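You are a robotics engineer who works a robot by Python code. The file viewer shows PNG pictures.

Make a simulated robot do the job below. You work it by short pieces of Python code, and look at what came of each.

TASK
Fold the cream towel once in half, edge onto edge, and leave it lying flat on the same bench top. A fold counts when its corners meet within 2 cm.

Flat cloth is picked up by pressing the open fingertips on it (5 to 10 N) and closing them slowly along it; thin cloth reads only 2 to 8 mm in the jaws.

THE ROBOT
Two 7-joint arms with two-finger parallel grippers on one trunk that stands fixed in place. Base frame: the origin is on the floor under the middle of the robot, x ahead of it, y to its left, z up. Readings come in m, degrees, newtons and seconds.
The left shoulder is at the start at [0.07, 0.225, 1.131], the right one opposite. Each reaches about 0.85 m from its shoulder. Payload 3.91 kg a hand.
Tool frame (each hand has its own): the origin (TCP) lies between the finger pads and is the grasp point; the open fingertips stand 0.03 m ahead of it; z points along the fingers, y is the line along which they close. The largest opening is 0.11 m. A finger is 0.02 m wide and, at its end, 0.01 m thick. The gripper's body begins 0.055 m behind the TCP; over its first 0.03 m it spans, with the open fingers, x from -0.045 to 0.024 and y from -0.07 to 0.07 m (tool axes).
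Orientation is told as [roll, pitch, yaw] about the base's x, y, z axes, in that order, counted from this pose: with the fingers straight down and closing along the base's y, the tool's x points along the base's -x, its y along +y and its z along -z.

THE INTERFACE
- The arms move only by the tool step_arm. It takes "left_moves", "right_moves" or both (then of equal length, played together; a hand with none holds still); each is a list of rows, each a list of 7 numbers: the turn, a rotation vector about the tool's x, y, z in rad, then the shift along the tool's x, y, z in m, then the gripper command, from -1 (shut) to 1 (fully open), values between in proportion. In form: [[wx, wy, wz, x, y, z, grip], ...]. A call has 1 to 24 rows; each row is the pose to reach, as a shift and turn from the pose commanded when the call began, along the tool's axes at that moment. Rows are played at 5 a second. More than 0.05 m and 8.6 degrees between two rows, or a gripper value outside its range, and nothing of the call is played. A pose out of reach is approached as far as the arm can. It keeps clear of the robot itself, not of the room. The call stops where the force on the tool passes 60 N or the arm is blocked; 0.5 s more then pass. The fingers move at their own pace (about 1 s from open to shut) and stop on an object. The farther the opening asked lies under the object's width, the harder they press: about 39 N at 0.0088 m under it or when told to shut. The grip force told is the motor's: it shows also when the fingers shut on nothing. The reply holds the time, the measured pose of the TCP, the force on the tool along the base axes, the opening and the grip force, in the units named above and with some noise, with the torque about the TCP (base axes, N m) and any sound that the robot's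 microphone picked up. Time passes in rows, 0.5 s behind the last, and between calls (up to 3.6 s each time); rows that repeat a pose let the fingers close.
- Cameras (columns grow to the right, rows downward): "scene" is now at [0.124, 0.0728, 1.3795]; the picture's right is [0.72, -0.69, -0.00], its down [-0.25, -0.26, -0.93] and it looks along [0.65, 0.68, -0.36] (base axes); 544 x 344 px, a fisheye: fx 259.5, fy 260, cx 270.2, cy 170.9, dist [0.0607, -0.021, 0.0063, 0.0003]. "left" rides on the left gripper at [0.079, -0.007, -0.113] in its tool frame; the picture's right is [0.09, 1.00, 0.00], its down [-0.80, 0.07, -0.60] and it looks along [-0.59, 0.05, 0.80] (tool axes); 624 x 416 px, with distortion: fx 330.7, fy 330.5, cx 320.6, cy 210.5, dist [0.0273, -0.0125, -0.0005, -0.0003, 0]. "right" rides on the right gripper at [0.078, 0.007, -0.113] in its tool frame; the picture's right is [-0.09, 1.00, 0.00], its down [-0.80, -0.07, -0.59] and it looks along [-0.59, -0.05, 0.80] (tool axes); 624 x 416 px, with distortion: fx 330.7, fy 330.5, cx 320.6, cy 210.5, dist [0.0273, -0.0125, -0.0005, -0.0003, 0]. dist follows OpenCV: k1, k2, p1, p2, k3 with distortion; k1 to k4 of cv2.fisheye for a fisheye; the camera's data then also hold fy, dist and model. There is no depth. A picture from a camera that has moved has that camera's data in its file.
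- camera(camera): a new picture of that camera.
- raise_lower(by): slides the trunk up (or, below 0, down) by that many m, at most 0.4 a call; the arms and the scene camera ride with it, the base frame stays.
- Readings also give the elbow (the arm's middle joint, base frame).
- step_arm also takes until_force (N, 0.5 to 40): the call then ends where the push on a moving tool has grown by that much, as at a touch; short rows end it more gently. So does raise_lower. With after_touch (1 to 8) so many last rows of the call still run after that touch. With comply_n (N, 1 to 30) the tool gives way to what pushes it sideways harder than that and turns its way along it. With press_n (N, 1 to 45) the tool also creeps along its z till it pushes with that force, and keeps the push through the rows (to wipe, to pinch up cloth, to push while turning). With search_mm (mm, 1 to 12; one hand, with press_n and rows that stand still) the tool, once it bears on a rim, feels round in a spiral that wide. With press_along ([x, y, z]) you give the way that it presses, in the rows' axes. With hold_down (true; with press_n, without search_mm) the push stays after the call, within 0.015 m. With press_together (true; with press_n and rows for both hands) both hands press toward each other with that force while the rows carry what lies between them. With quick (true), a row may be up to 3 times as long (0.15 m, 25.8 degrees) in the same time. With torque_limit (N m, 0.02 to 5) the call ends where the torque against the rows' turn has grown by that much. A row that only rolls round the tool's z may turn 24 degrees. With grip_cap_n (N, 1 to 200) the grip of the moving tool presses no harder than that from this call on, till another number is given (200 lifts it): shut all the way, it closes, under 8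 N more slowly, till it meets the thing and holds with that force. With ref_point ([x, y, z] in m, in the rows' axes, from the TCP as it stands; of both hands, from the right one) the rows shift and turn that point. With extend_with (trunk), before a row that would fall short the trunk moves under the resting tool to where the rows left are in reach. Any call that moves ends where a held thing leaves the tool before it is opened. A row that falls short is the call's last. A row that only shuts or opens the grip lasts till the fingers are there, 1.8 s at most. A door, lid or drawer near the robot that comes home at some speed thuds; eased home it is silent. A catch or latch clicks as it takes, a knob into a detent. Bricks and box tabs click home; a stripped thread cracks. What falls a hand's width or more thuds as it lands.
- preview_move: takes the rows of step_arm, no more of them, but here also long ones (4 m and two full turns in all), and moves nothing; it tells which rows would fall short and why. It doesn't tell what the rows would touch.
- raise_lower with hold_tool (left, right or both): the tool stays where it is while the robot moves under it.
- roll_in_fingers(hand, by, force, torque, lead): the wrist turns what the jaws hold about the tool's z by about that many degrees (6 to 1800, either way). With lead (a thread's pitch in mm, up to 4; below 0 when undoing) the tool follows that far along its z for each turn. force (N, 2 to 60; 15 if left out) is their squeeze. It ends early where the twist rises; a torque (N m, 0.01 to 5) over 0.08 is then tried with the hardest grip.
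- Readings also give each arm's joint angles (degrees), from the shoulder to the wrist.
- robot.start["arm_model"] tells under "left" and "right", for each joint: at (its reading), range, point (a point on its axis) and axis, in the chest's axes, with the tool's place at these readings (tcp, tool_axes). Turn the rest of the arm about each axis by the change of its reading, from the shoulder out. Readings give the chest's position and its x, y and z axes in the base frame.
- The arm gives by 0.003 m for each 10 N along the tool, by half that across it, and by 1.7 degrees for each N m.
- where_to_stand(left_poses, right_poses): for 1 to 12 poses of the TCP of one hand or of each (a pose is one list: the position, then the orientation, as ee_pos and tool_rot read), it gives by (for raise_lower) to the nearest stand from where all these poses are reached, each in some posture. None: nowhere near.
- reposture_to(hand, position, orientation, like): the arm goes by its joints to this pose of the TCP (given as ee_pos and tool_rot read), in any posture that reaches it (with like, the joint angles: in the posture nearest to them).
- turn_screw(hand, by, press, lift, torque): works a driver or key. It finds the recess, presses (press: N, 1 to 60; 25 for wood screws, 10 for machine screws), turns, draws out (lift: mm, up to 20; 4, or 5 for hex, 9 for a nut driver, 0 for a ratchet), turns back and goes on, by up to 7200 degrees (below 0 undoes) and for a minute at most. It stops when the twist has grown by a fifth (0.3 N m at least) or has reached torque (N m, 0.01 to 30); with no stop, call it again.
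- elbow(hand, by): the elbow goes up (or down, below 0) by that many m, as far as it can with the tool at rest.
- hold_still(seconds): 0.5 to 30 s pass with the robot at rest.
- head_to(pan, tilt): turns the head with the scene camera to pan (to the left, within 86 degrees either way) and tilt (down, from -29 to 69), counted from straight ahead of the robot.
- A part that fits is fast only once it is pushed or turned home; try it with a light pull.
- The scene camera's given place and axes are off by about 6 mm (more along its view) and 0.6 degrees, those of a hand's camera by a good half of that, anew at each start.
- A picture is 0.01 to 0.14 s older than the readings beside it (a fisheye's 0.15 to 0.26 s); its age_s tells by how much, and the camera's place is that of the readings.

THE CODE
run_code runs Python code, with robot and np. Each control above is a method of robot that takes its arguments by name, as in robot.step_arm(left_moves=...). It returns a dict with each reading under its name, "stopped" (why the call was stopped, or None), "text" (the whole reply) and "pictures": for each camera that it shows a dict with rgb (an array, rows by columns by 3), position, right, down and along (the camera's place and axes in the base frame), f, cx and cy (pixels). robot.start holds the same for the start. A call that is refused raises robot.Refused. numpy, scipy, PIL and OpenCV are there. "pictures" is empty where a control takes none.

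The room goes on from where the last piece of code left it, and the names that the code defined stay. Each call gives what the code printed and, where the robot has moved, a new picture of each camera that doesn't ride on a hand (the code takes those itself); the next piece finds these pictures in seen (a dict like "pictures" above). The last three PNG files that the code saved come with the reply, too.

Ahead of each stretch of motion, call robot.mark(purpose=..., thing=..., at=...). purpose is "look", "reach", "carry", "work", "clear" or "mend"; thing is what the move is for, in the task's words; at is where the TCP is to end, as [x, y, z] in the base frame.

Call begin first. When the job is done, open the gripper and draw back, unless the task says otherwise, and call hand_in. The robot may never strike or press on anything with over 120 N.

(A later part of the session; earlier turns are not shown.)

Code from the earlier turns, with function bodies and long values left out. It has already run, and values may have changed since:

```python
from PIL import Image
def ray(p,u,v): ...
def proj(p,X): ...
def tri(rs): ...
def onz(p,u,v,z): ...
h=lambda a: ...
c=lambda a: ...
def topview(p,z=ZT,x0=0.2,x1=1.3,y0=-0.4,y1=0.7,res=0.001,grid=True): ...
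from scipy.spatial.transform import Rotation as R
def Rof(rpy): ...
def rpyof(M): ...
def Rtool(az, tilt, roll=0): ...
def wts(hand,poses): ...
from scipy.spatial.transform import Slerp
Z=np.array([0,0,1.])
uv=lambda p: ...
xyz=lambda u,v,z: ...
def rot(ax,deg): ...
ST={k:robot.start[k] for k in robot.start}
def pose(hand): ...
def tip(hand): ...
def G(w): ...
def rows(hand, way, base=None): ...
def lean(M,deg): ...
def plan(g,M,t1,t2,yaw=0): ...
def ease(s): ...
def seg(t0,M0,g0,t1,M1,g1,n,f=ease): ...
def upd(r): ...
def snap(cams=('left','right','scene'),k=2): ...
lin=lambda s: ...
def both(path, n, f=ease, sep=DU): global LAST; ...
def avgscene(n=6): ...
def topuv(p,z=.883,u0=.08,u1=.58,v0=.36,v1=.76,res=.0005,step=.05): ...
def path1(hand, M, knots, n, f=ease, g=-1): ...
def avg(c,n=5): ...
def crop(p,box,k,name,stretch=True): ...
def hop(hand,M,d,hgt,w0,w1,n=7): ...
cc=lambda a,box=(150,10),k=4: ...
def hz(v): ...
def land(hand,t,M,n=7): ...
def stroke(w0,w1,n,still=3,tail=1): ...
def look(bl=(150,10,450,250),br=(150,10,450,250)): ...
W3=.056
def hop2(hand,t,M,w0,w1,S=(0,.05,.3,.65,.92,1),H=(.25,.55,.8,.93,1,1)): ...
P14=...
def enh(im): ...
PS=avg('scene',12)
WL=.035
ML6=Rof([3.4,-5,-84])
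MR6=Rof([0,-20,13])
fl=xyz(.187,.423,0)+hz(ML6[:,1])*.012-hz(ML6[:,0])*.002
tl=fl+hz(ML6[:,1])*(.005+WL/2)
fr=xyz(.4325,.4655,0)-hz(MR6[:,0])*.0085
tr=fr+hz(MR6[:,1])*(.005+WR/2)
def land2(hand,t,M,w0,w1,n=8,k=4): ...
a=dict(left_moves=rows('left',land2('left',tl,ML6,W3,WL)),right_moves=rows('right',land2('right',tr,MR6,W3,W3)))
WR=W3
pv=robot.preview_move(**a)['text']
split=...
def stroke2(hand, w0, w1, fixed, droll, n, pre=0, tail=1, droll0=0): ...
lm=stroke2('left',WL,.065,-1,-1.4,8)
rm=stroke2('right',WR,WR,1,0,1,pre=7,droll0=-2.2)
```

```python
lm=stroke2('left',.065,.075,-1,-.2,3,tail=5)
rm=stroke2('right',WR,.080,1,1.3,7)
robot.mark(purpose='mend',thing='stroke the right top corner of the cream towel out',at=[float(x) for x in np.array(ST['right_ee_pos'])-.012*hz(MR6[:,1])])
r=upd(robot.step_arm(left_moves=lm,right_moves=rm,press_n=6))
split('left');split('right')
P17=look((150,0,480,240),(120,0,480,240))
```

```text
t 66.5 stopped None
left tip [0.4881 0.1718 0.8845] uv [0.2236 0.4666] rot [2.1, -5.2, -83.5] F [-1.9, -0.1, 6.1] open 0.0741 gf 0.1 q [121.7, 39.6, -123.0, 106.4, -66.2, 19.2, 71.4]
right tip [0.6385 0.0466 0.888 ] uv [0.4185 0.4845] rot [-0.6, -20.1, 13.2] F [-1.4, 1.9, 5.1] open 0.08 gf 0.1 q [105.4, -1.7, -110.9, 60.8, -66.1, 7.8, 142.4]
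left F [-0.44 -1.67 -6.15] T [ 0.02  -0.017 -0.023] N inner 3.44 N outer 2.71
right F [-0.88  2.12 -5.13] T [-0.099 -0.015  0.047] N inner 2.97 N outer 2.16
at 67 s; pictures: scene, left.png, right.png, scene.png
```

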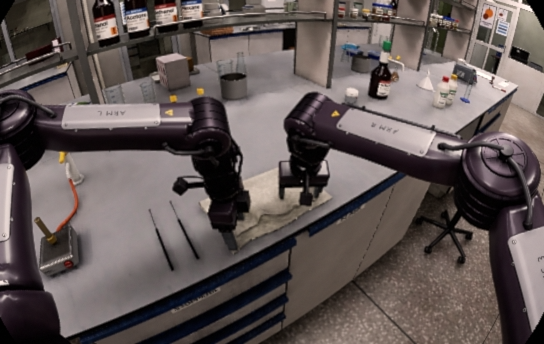

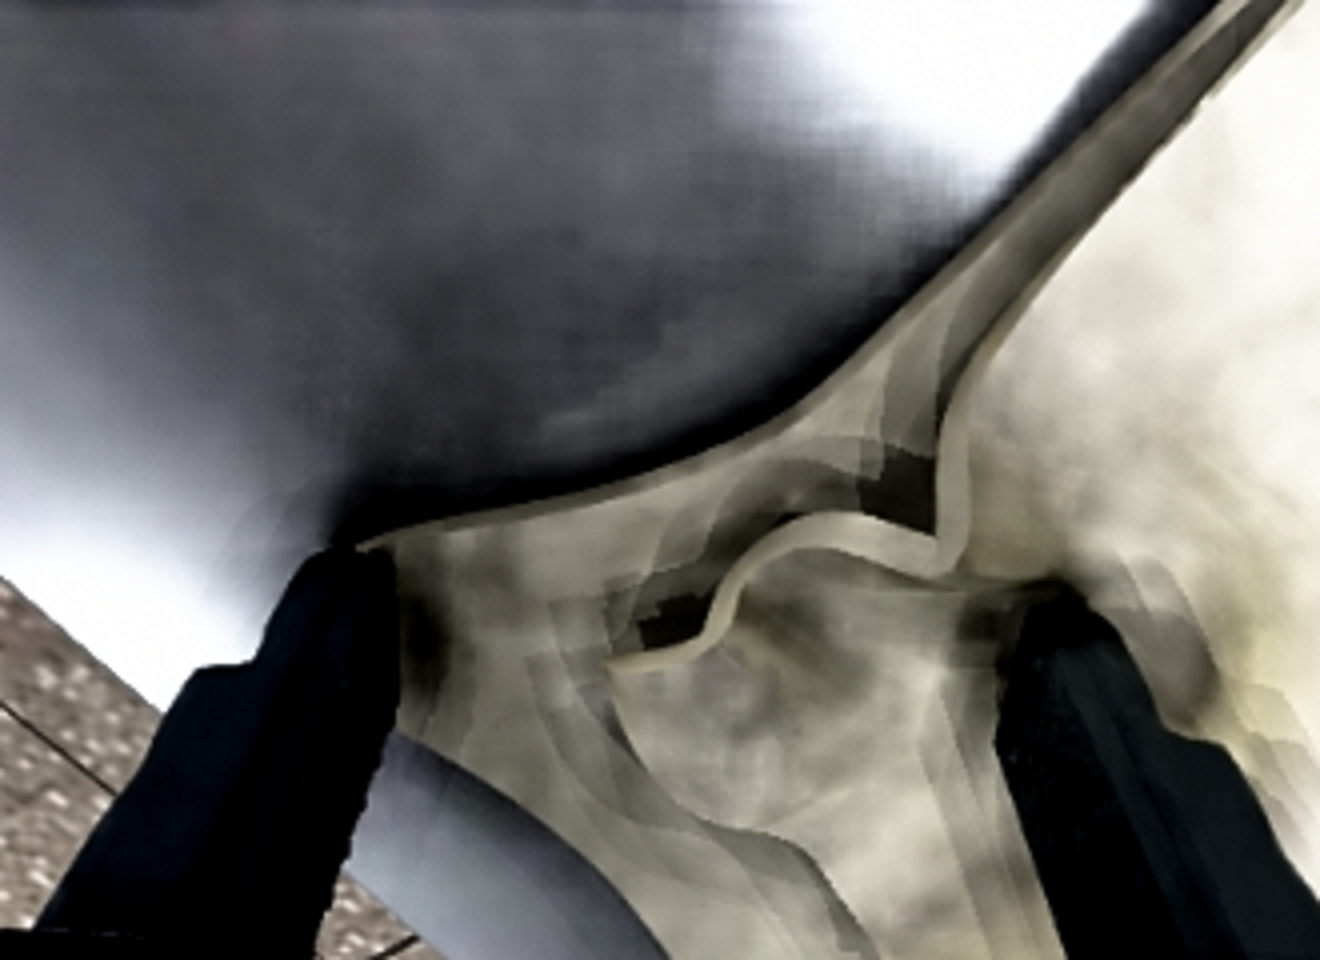

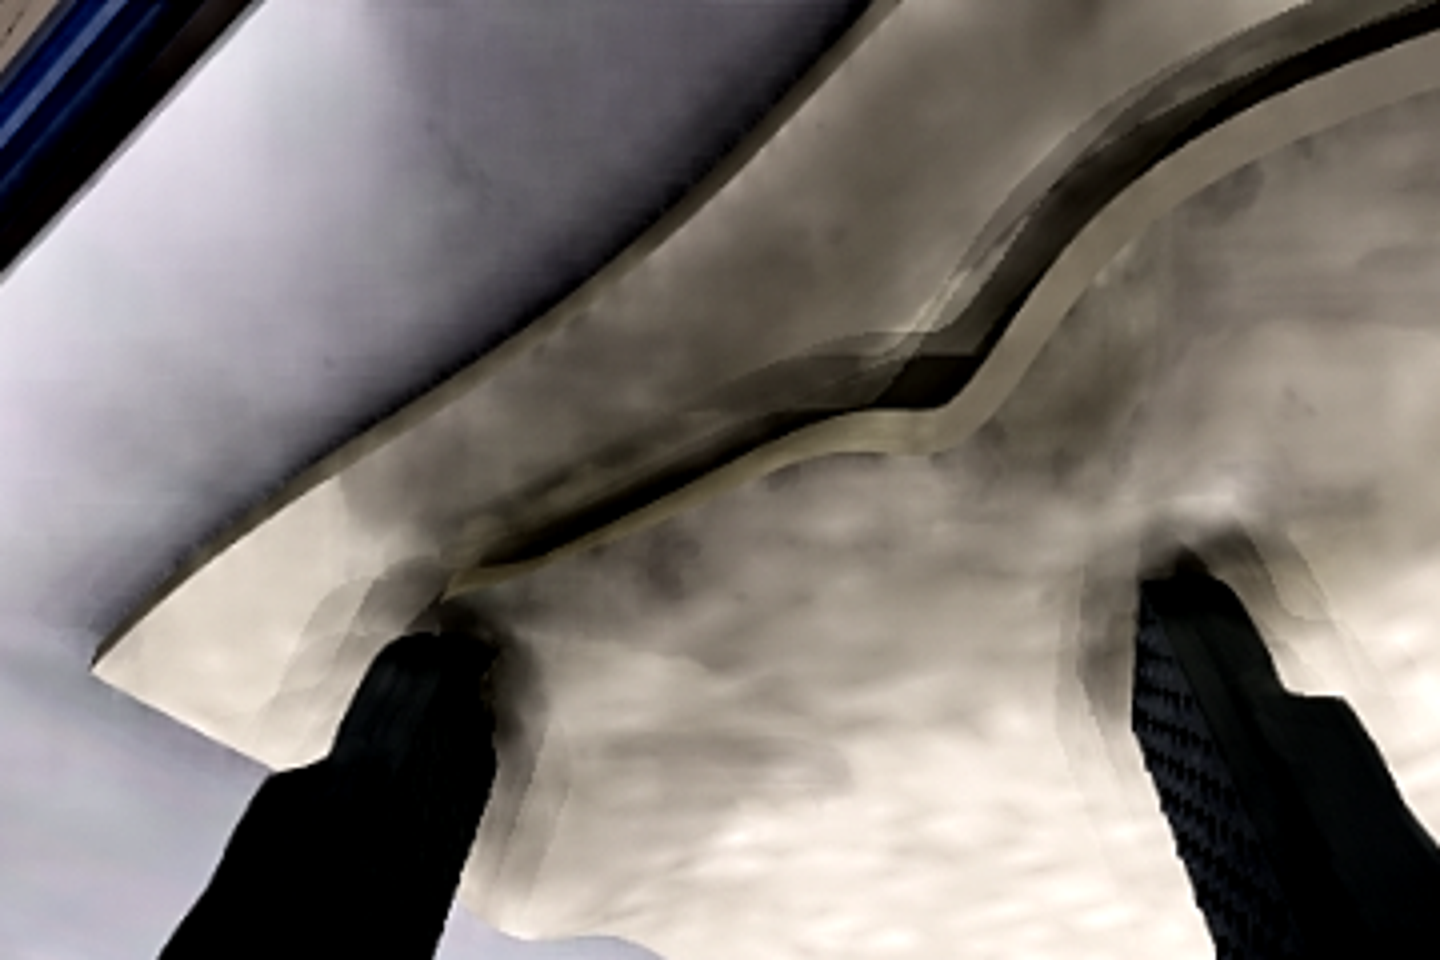

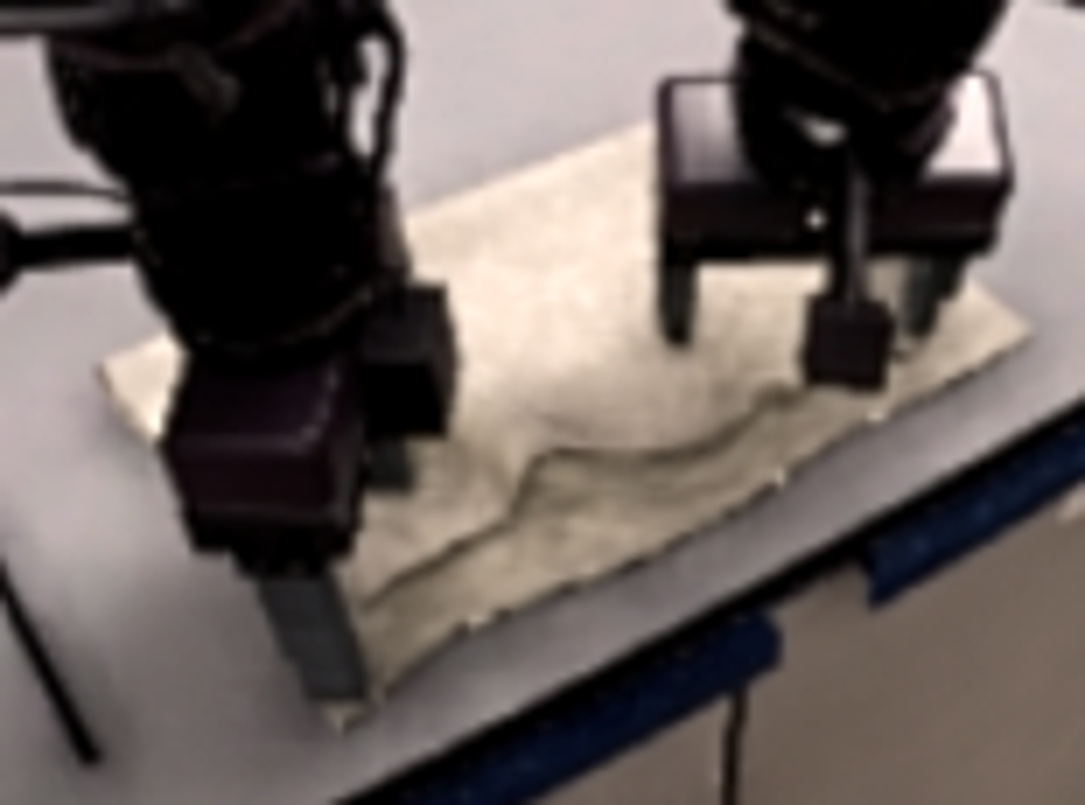

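```python
tR=onz(P17['right'],*cc((445,600),(120,0)),.8885);lR=onz(P17['right'],*cc((92,668),(120,0)),.885)
tL=onz(P17['left'],*cc((608,667),(150,0)),.888)
print(uv(tR).round(4),uv(lR).round(4),uv(lR-tR).round(4),uv(tL).round(4))
Image.fromarray(enh(topuv(P17['left'],.888,.15,.37,.39,.62,.00025,.02))).save('topl.png')
Image.fromarray(enh(topuv(P17['right'],.888,.28,.52,.40,.64,.00025,.02))).save('topr.png')
PS=avg('scene',12)
Image.fromarray(enh(topuv(PS,.887,.12,.54,.38,.68,.0004,.05))).save('top.png')
```

```text
[0.4445 0.4516 0.8885] [0.4914 0.4351 0.885 ] [ 0.0469 -0.0165 -0.0035] [0.2174 0.4605 0.888 ]
at 67 s; pictures: topl.png, topr.png, top.png
```

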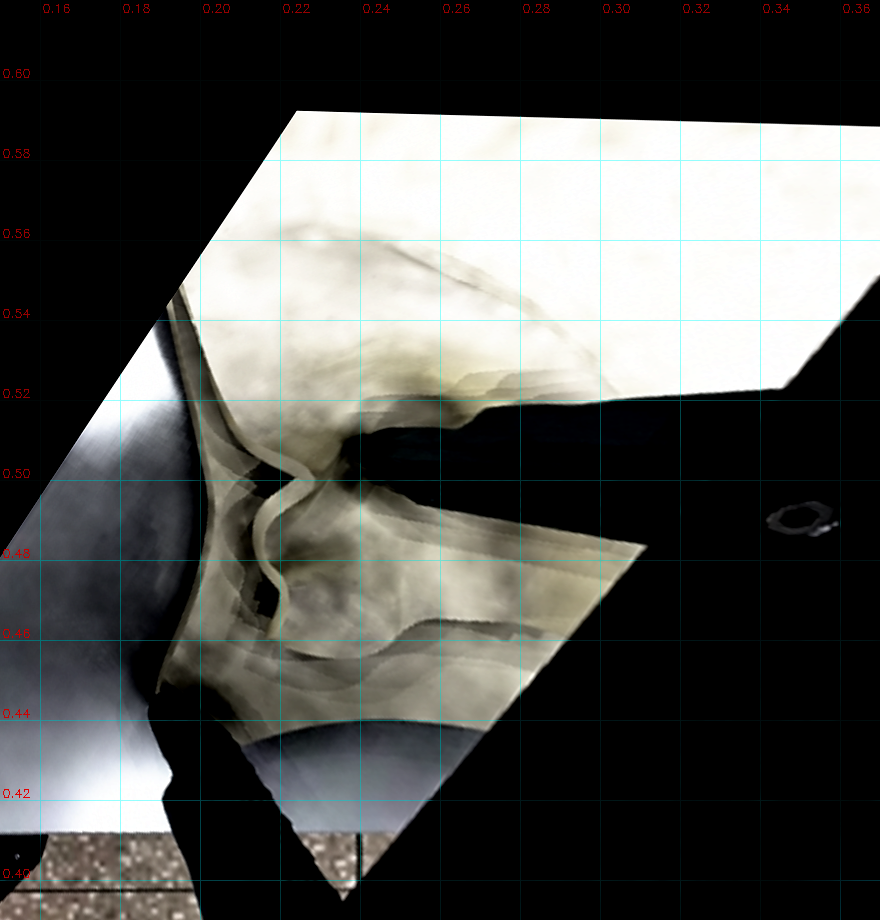

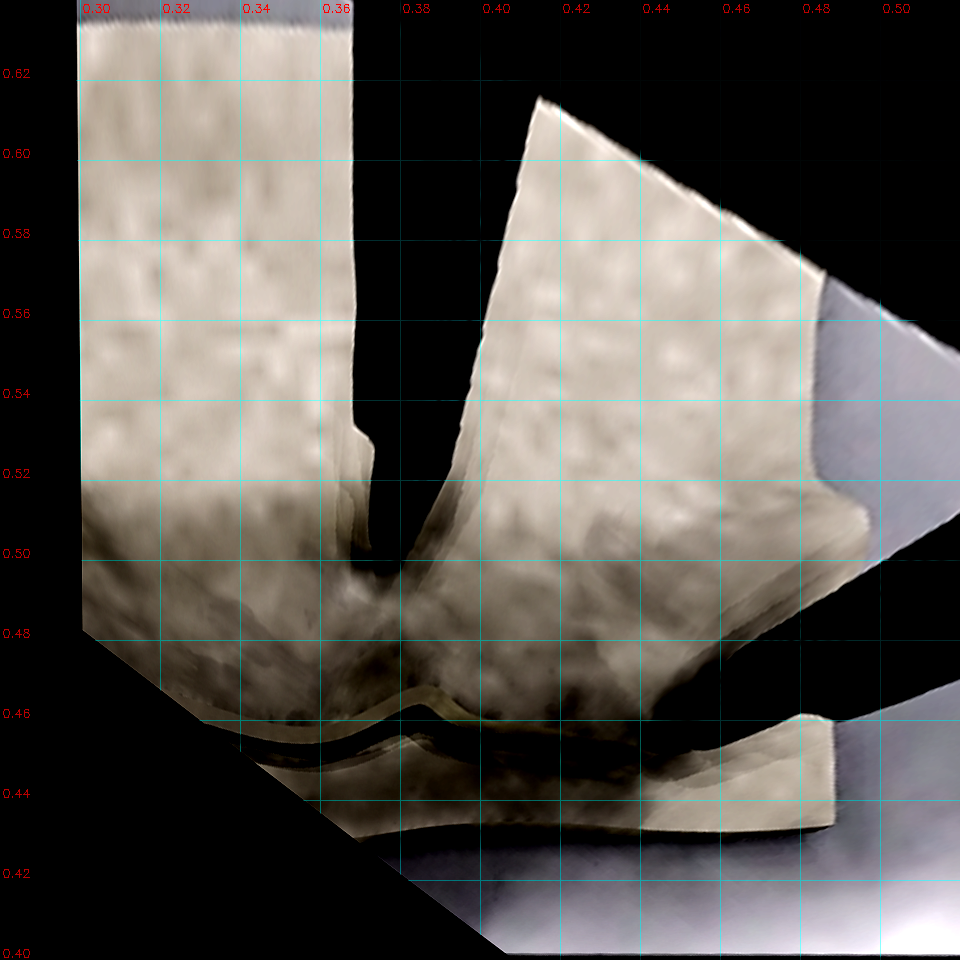

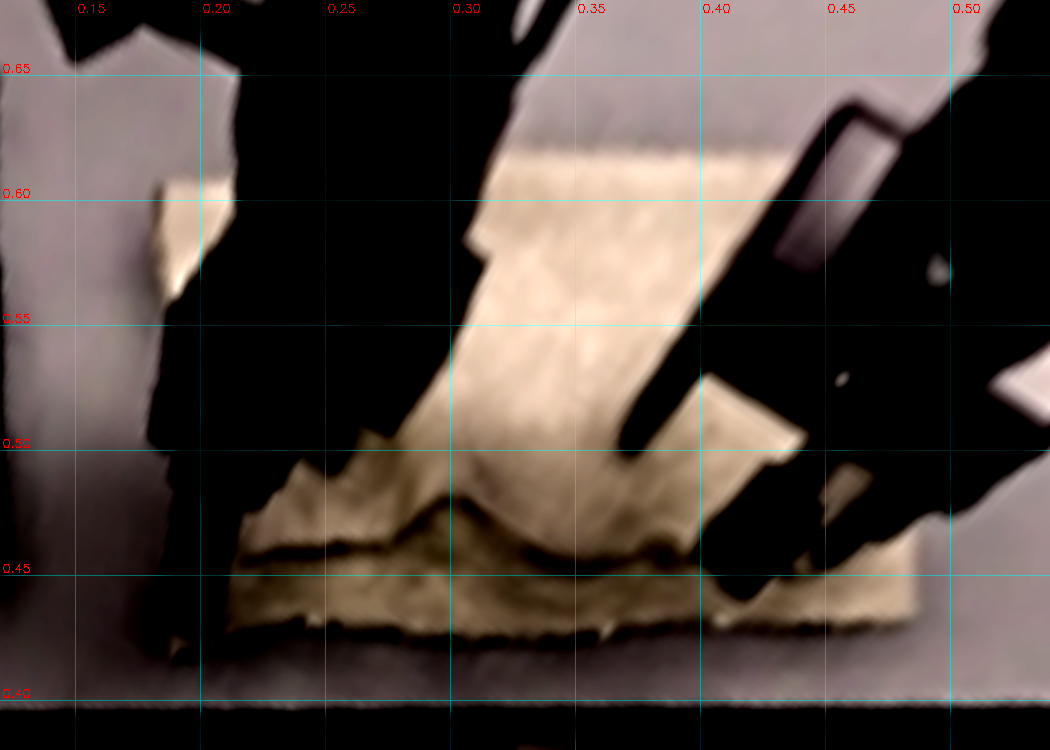

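```python
WR=.048
MR7=Rof([3.0,-14,2]);ML7=Rof([0,-4,-84])
fr=xyz(.4914,.4351,0)+hz(MR7[:,1])*.028-hz(MR7[:,0])*.004
tr=fr+hz(MR7[:,1])*(.005+WR/2);tr[2]=.914
tl=xyz(.2315,.4745,.915)
def hop3(hand,t,M,w0,w1,S=(0,0,.15,.5,.85,1,1),H=(.3,.62,.88,1,1,1,1),Wt=(0,0,.15,.45,.75,1,1)):
    t0=tip(hand);sl=Slerp([0,1],R.from_matrix([pose(hand)[1],M]))
    return [(np.r_[(t0+(t-t0)*s)[:2],t0[2]+(t[2]-t0[2])*hh],sl(s).as_matrix(),G(w0+(w1-w0)*w)) for s,hh,w in zip(S,H,Wt)]
tl[2]=.92
a=dict(left_moves=rows('left',hop3('left',tl,ML7,.075,.003,Wt=(0,0,0,.3,.65,1,1))),right_moves=rows('right',hop3('right',tr,MR7,.08,WR)))
pv=robot.preview_move(**a)['text'];print(pv)
t2=tr+hz(MR7[:,1])*.031;t2[2]=.885
pv2=robot.preview_move(right_moves=rows('right',[(t2,MR7,0)]))['text'];print(pv2,uv(tr),uv(t2))
if pv.startswith('every row'):
    robot.mark(purpose='mend',thing='top corners of the cream towel',at=[float(x) for x in tr-.03*MR7[:,2]])
    r=upd(robot.step_arm(**a))
    P18=look((180,0,480,240),(180,0,480,240))
    Image.fromarray(np.hstack([enh(topuv(P18['left'],.888,.16,.32,.40,.58,.00025,.02)),enh(topuv(P18['right'],.888,.36,.52,.40,.58,.00025,.02))])).save('scene.png')
```

```text
every row is in reach
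every row is in reach [0.45195136 0.47636771 0.914     ] [0.42901318 0.49722053 0.885     ]
t 68.3 stopped None
left tip [0.4987 0.1703 0.919 ] uv [0.2322 0.4731] rot [-0.2, -3.8, -84.3] F [-0.5, 0.6, 0.0] open 0.0037 gf 0.1 q [124.1, 36.2, -121.5, 100.9, -71.2, 26.0, 67.7]
right tip [0.6579 0.0178 0.9123] uv [0.4527 0.4778] rot [2.9, -13.9, 1.9] F [-0.4, 0.4, 0.5] open 0.0475 gf 0.1 q [105.5, -4.0, -110.1, 47.2, -73.0, 16.6, 141.7]
at 68 s; pictures: scene, left.png, right.png, scene.png
```

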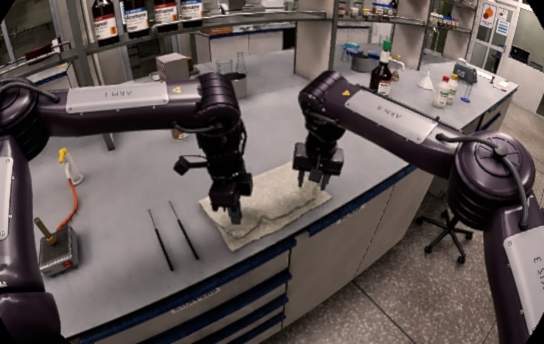

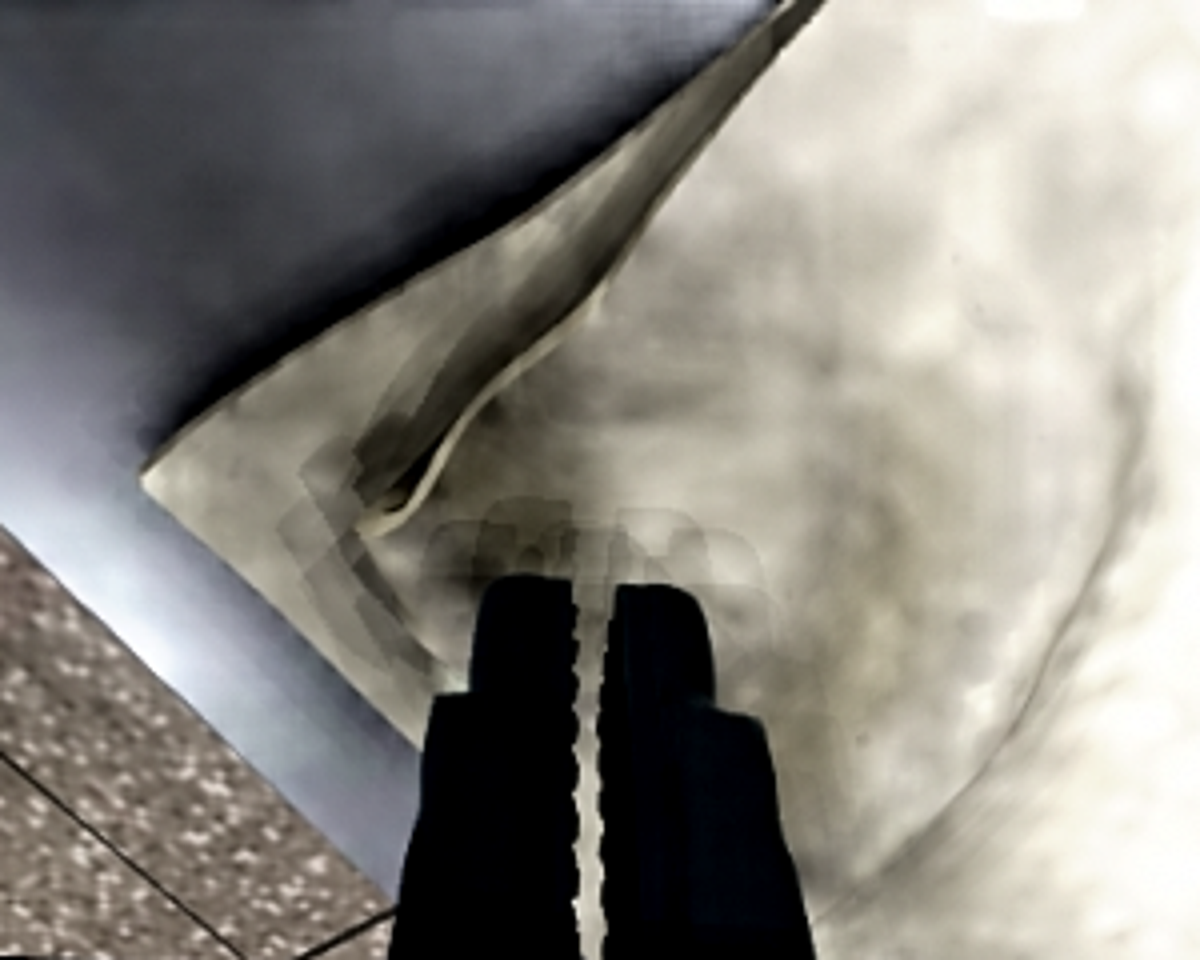

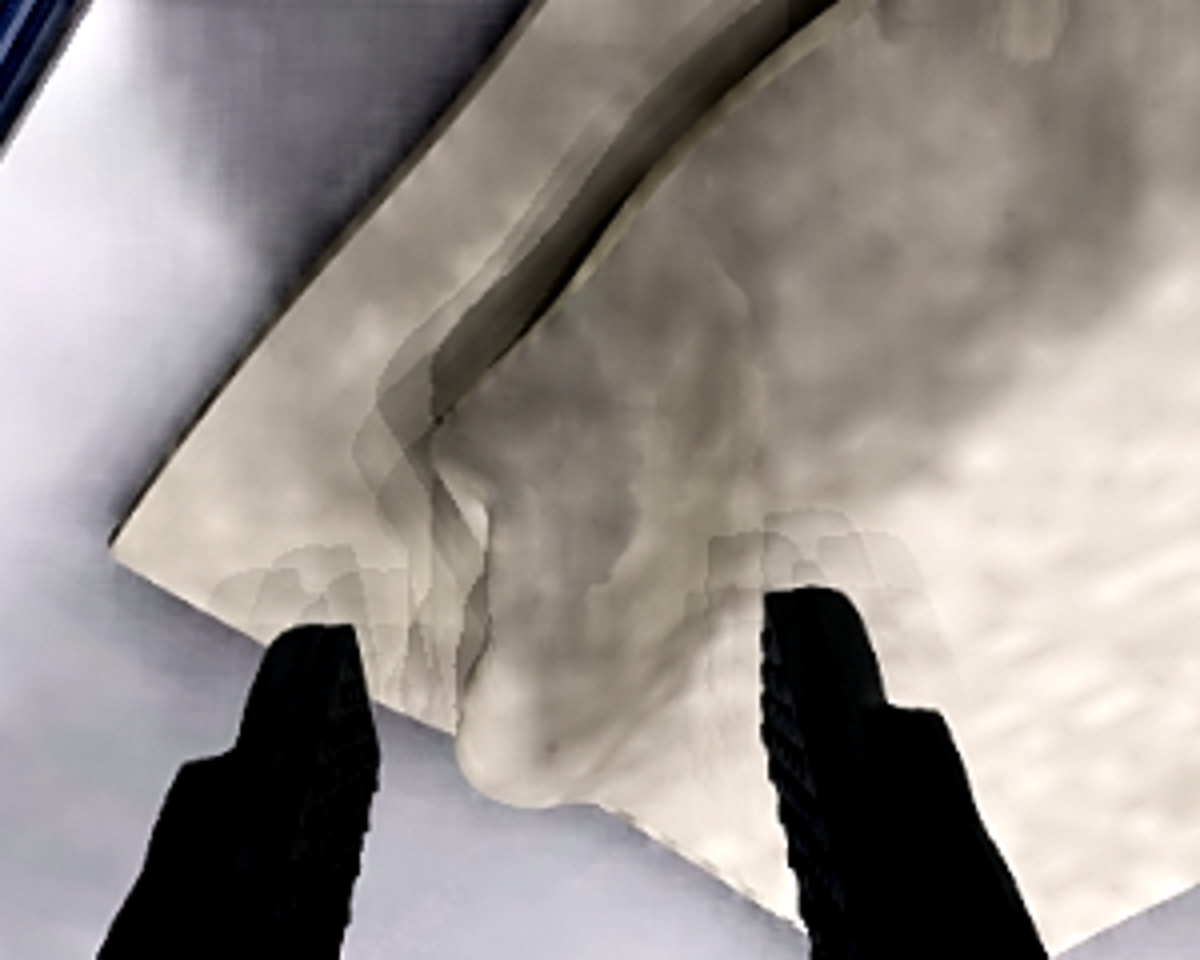

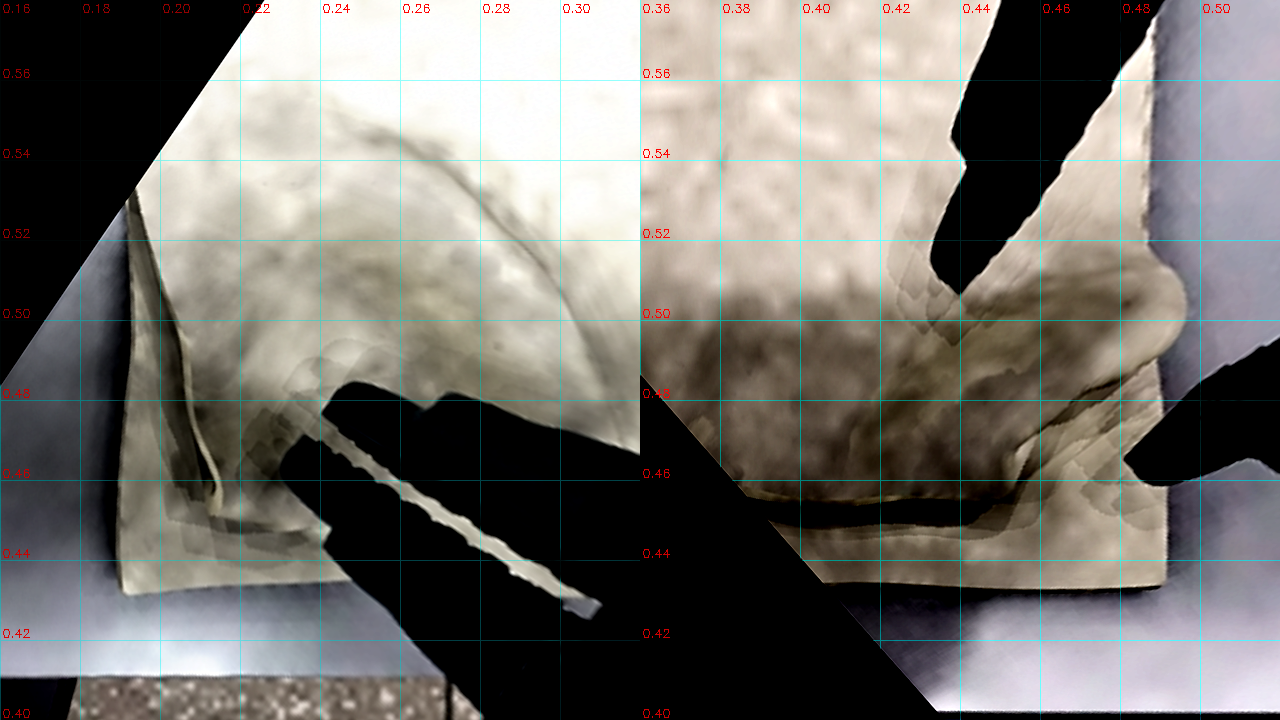

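```python
fr=xyz(.493,.4345,0)+hz(MR7[:,1])*.0325-hz(MR7[:,0])*.004
tr=fr+hz(MR7[:,1])*(.005+WR/2);tr[2]=.884
tl=xyz(.2265,.4645,.8885)
print(uv(tr))
a=dict(left_moves=rows('left',land2('left',tl,ML7,.003,.003,n=7)),right_moves=rows('right',land2('right',tr,MR7,WR,WR,n=7)))
robot.mark(purpose='mend',thing='top corners of the cream towel',at=[float(x) for x in tr-.03*MR7[:,2]])
r=upd(robot.step_arm(until_force=3,**a))
r=upd(robot.step_arm(right_moves=[[0,0,0,0,0,0,G(WR)]]*4,press_n=6))
split('right')
P19=look((180,0,480,240),(150,0,480,240))
```

```text
[0.45022162 0.47879473 0.884     ]
t 70.6 stopped stopped in row 7 (right hand): the force on the tool changed by as much as was asked; the commanded pose now lies on the row's line, as far along as the tool got
left tip [0.489  0.1692 0.8918] uv [0.2261 0.4654] rot [0.1, -4.2, -84.0] F [0.6, -0.7, 0.5] open 0.0001 gf 23.8 q [121.2, 38.1, -121.6, 103.9, -68.9, 21.9, 69.7]
right tip [0.657  0.0189 0.8881] uv [0.4512 0.4779] rot [2.9, -14.0, 1.9] F [0.4, -0.2, 2.9] open 0.0475 gf 0.0 q [102.9, -3.8, -110.2, 47.7, -71.3, 14.5, 142.2]
t 71.7 stopped None
left tip [0.4888 0.1691 0.8915] uv [0.226  0.4652] rot [0.1, -4.2, -84.0] F [-0.6, 0.0, -0.1] open 0.0028 gf 0.1 q [121.1, 38.0, -121.6, 103.8, -68.8, 21.8, 69.7]
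right tip [0.6574 0.0188 0.8864] uv [0.4516 0.4781] rot [2.9, -14.0, 1.9] F [-1.8, -0.2, 4.7] open 0.0475 gf 0.1 q [102.7, -4.0, -110.3, 47.2, -71.1, 14.5, 142.0]
right F [ 0.61  0.11 -5.  ] T [ 0.036  0.082 -0.005] N inner 1.79 N outer 3.21
at 72 s; pictures: scene, left.png, right.png, scene.png
```

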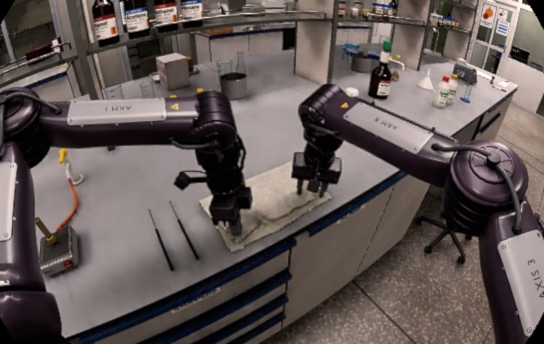

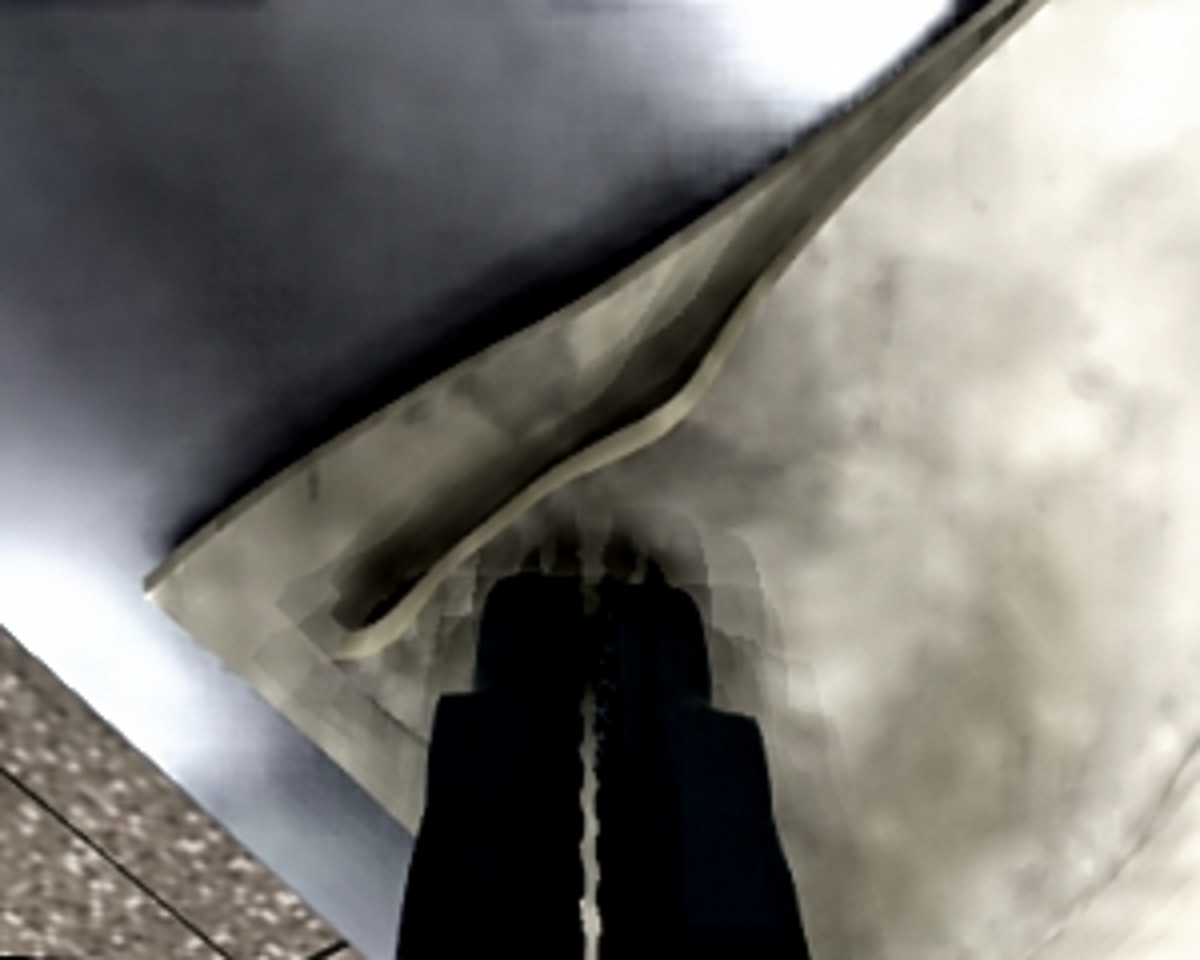

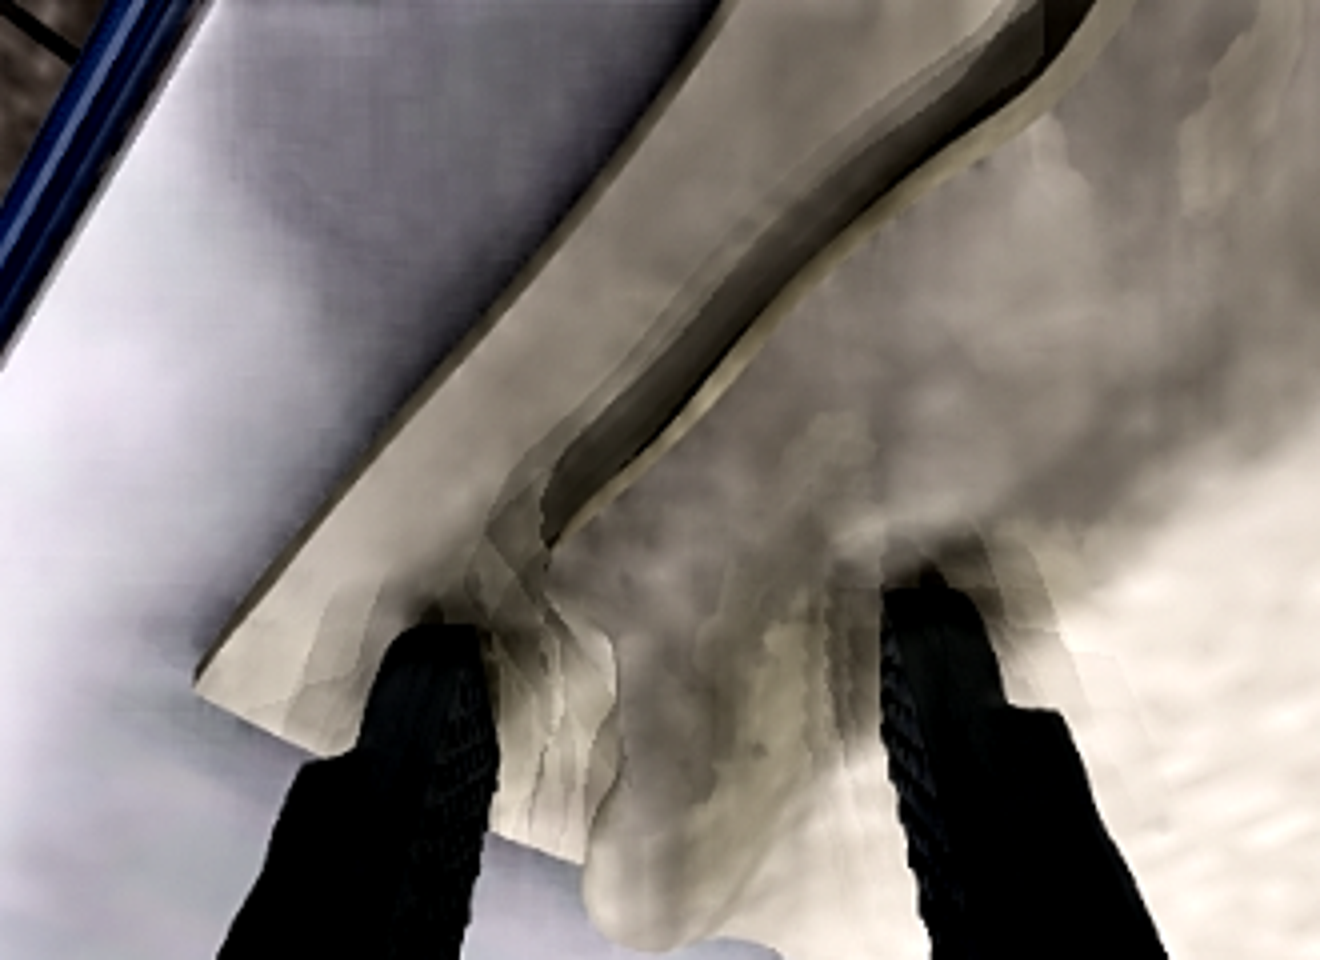

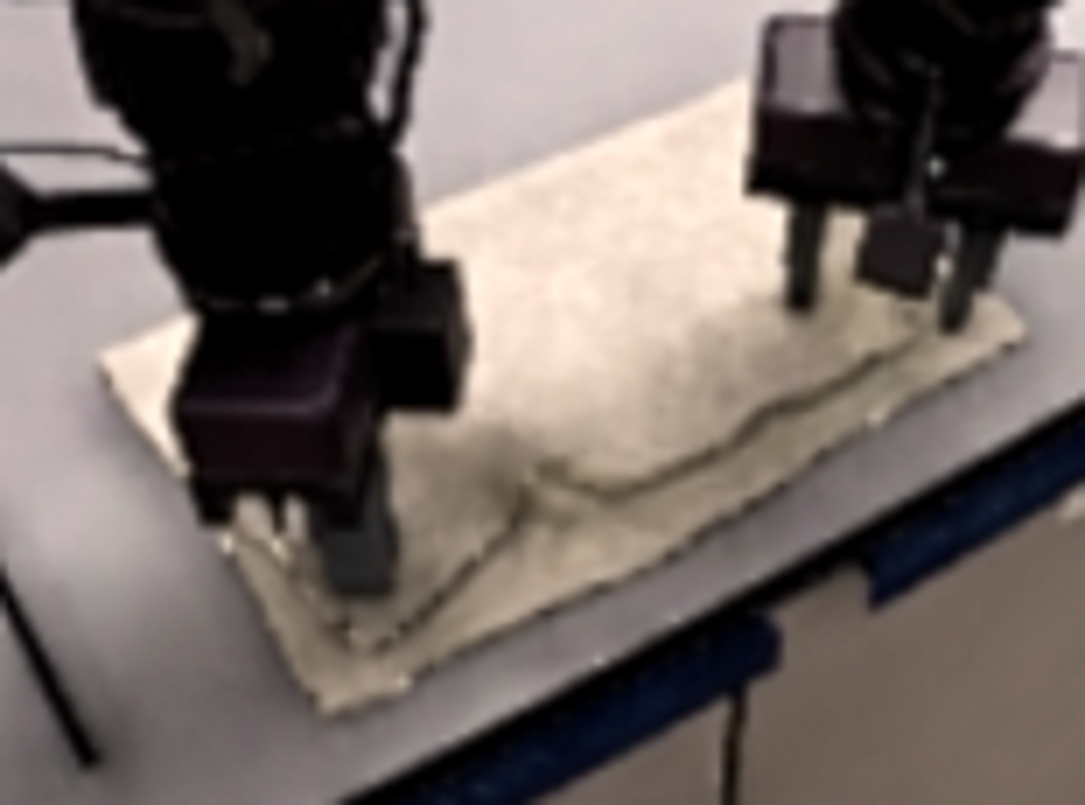

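```python
robot.mark(purpose='mend',thing='roll out the tucked right corner of the cream towel',at=[float(x) for x in np.array(ST['right_ee_pos'])+.019*hz(MR7[:,1])])
r=upd(robot.step_arm(right_moves=stroke2('right',WR,.086,-1,-1.3,7),press_n=5))
split('right')
P20=look((180,0,480,240),(130,0,480,250))
```

```text
t 73.4 stopped None
left tip [0.4891 0.169  0.8914] uv [0.2263 0.4653] rot [0.1, -4.2, -84.0] F [-0.5, -0.4, 1.0] open 0.0028 gf 0.0 q [121.1, 38.0, -121.6, 103.9, -68.8, 21.8, 69.7]
right tip [0.6566 0.0373 0.886 ] uv [0.4379 0.4906] rot [1.5, -14.1, 2.1] F [0.0, -1.3, 4.5] open 0.0861 gf 0.1 q [102.3, -9.2, -111.5, 41.6, -72.5, 15.5, 141.6]
right F [-1.05 -1.18 -4.41] T [ 0.008 -0.009 -0.012] N inner 2.5 N outer 1.91
at 73 s; pictures: scene, left.png, right.png, scene.png
```

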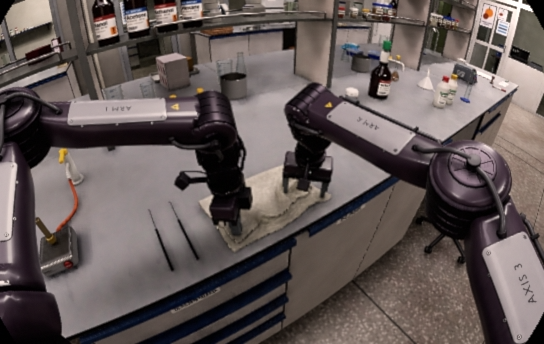

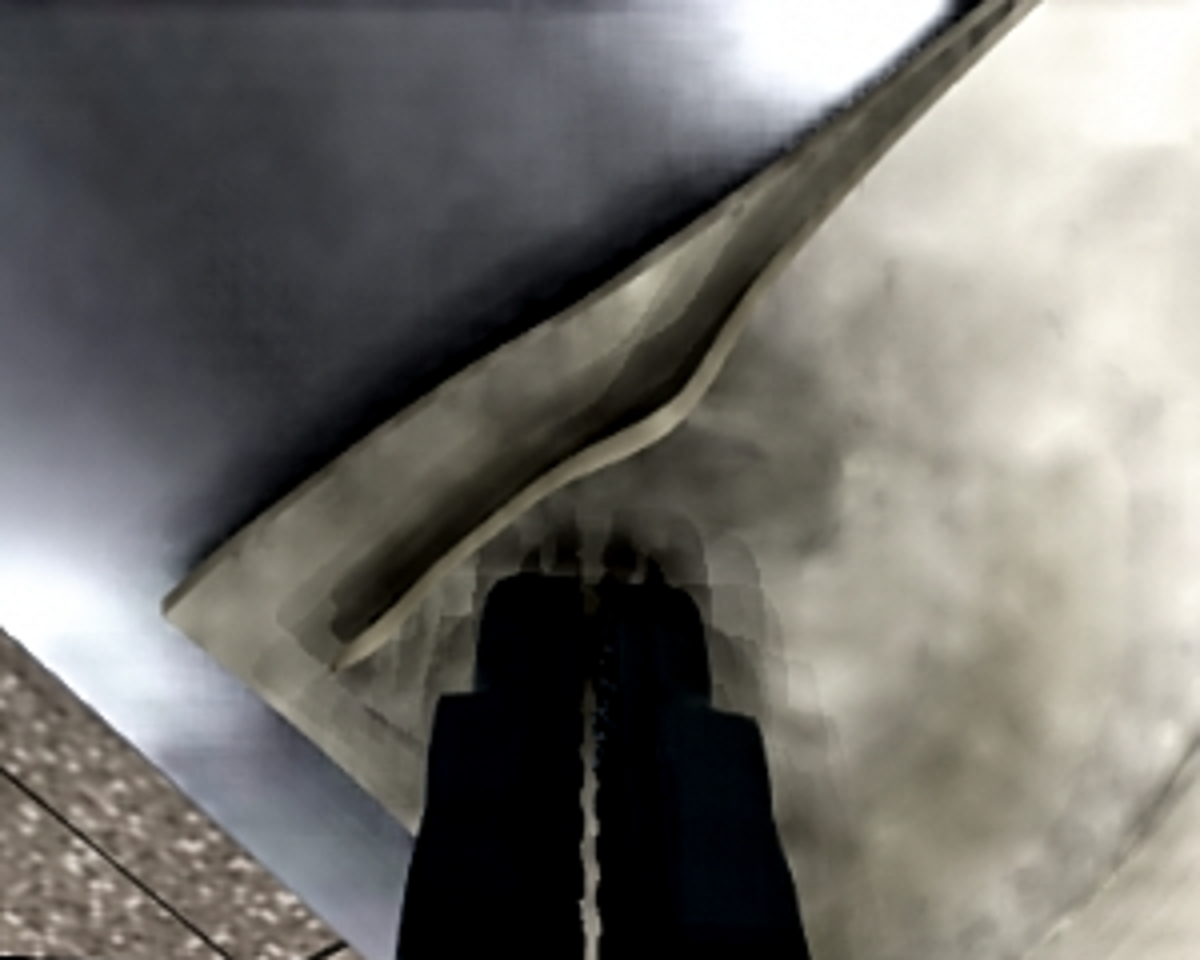

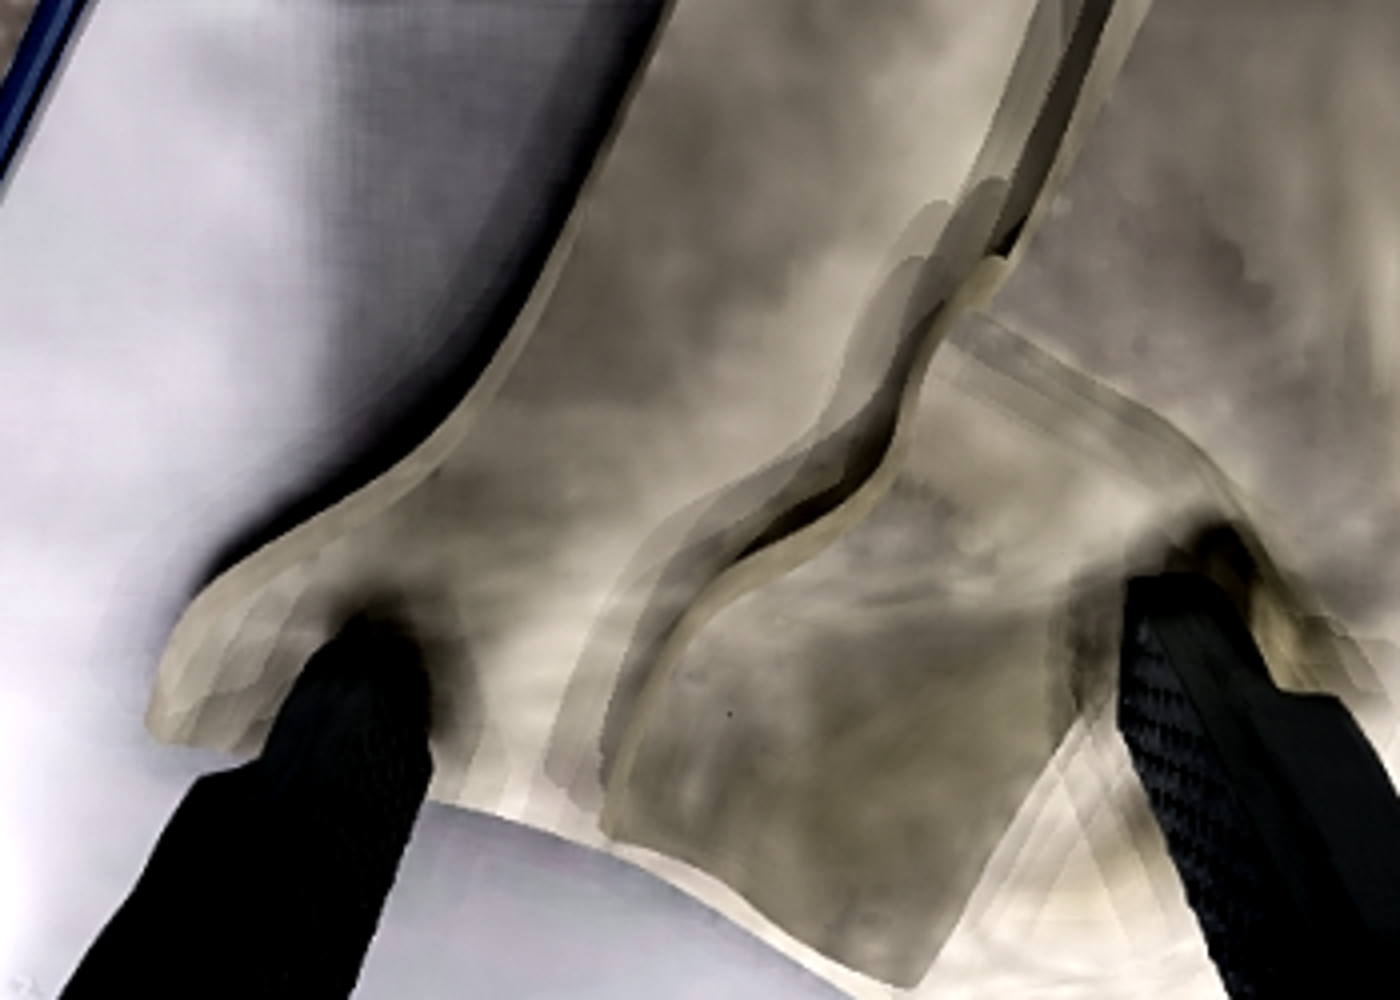

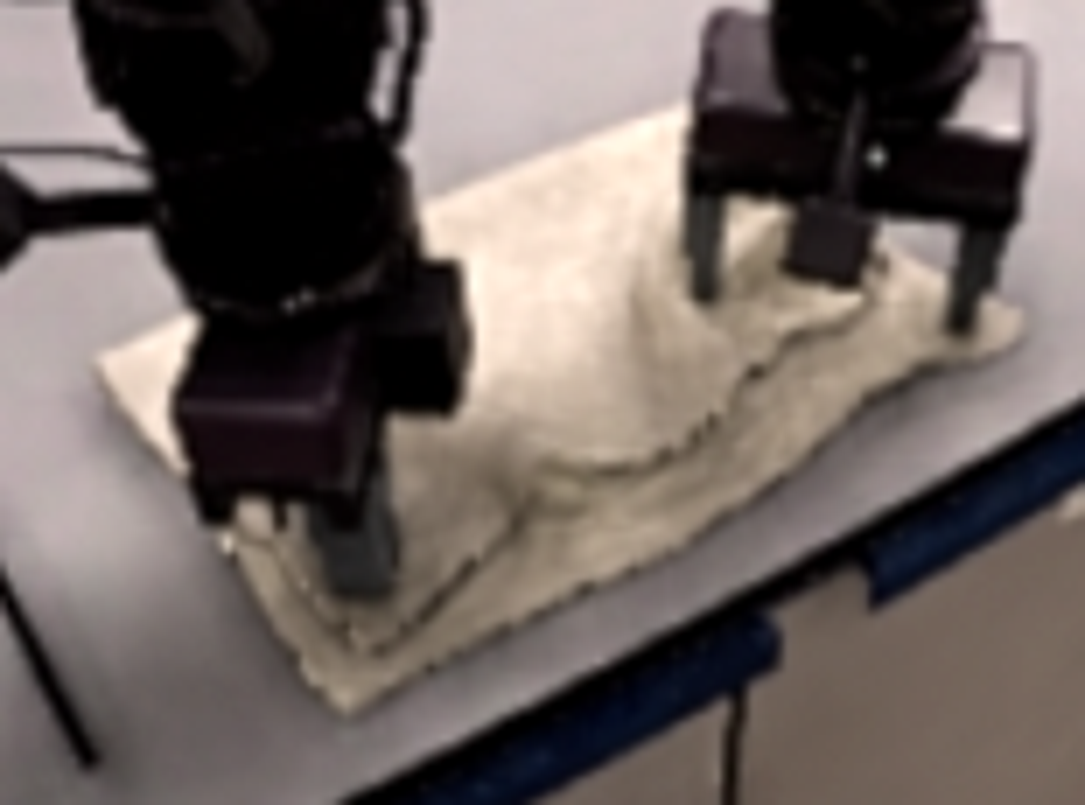

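```python
tL=onz(P20['left'],*cc((330,672),(180,0)),.8895);lL=onz(P20['left'],*cc((163,612),(180,0)),.885)
print(uv(tL).round(4),uv(lL).round(4),uv(lL-tL).round(4))
def drag(hand,d,n,pre=2,g=None):
    p,M=pose(hand);t0=tip(hand);g=G(.003) if g is None else g
    d=np.array([d[0],d[1],0])
    return rows(hand,[(t0,M,g)]*pre+[(t0+d*i/n,M,g) for i in range(1,n+1)])
d=(lL-tL)*1.2
robot.mark(purpose='mend',thing='slide the left top corner of the cream towel onto the lower corner',at=[float(x) for x in np.array(ST['left_ee_pos'])+np.r_[d[:2],0]])
r=upd(robot.step_arm(left_moves=drag('left',d,5),press_n=1.8))
P21=look((180,0,480,240),(130,0,480,250))
```

```text
[0.2117 0.4412 0.8895] [0.1955 0.4273 0.885 ] [-0.0162 -0.0138 -0.0045]
t 75.3 stopped None
left tip [0.4646 0.1699 0.8867] uv [0.2084 0.4486] rot [0.3, -4.3, -84.0] F [1.7, -0.4, 1.9] open 0.0028 gf 0.0 q [121.6, 41.4, -120.7, 110.0, -69.3, 19.7, 72.5]
right tip [0.6564 0.0378 0.886 ] uv [0.4374 0.4908] rot [1.5, -14.1, 2.1] F [-1.6, 0.5, 5.0] open 0.086 gf 0.1 q [102.3, -9.2, -111.4, 41.6, -72.4, 15.6, 141.6]
at 75 s; pictures: scene, left.png, right.png, scene.png
```

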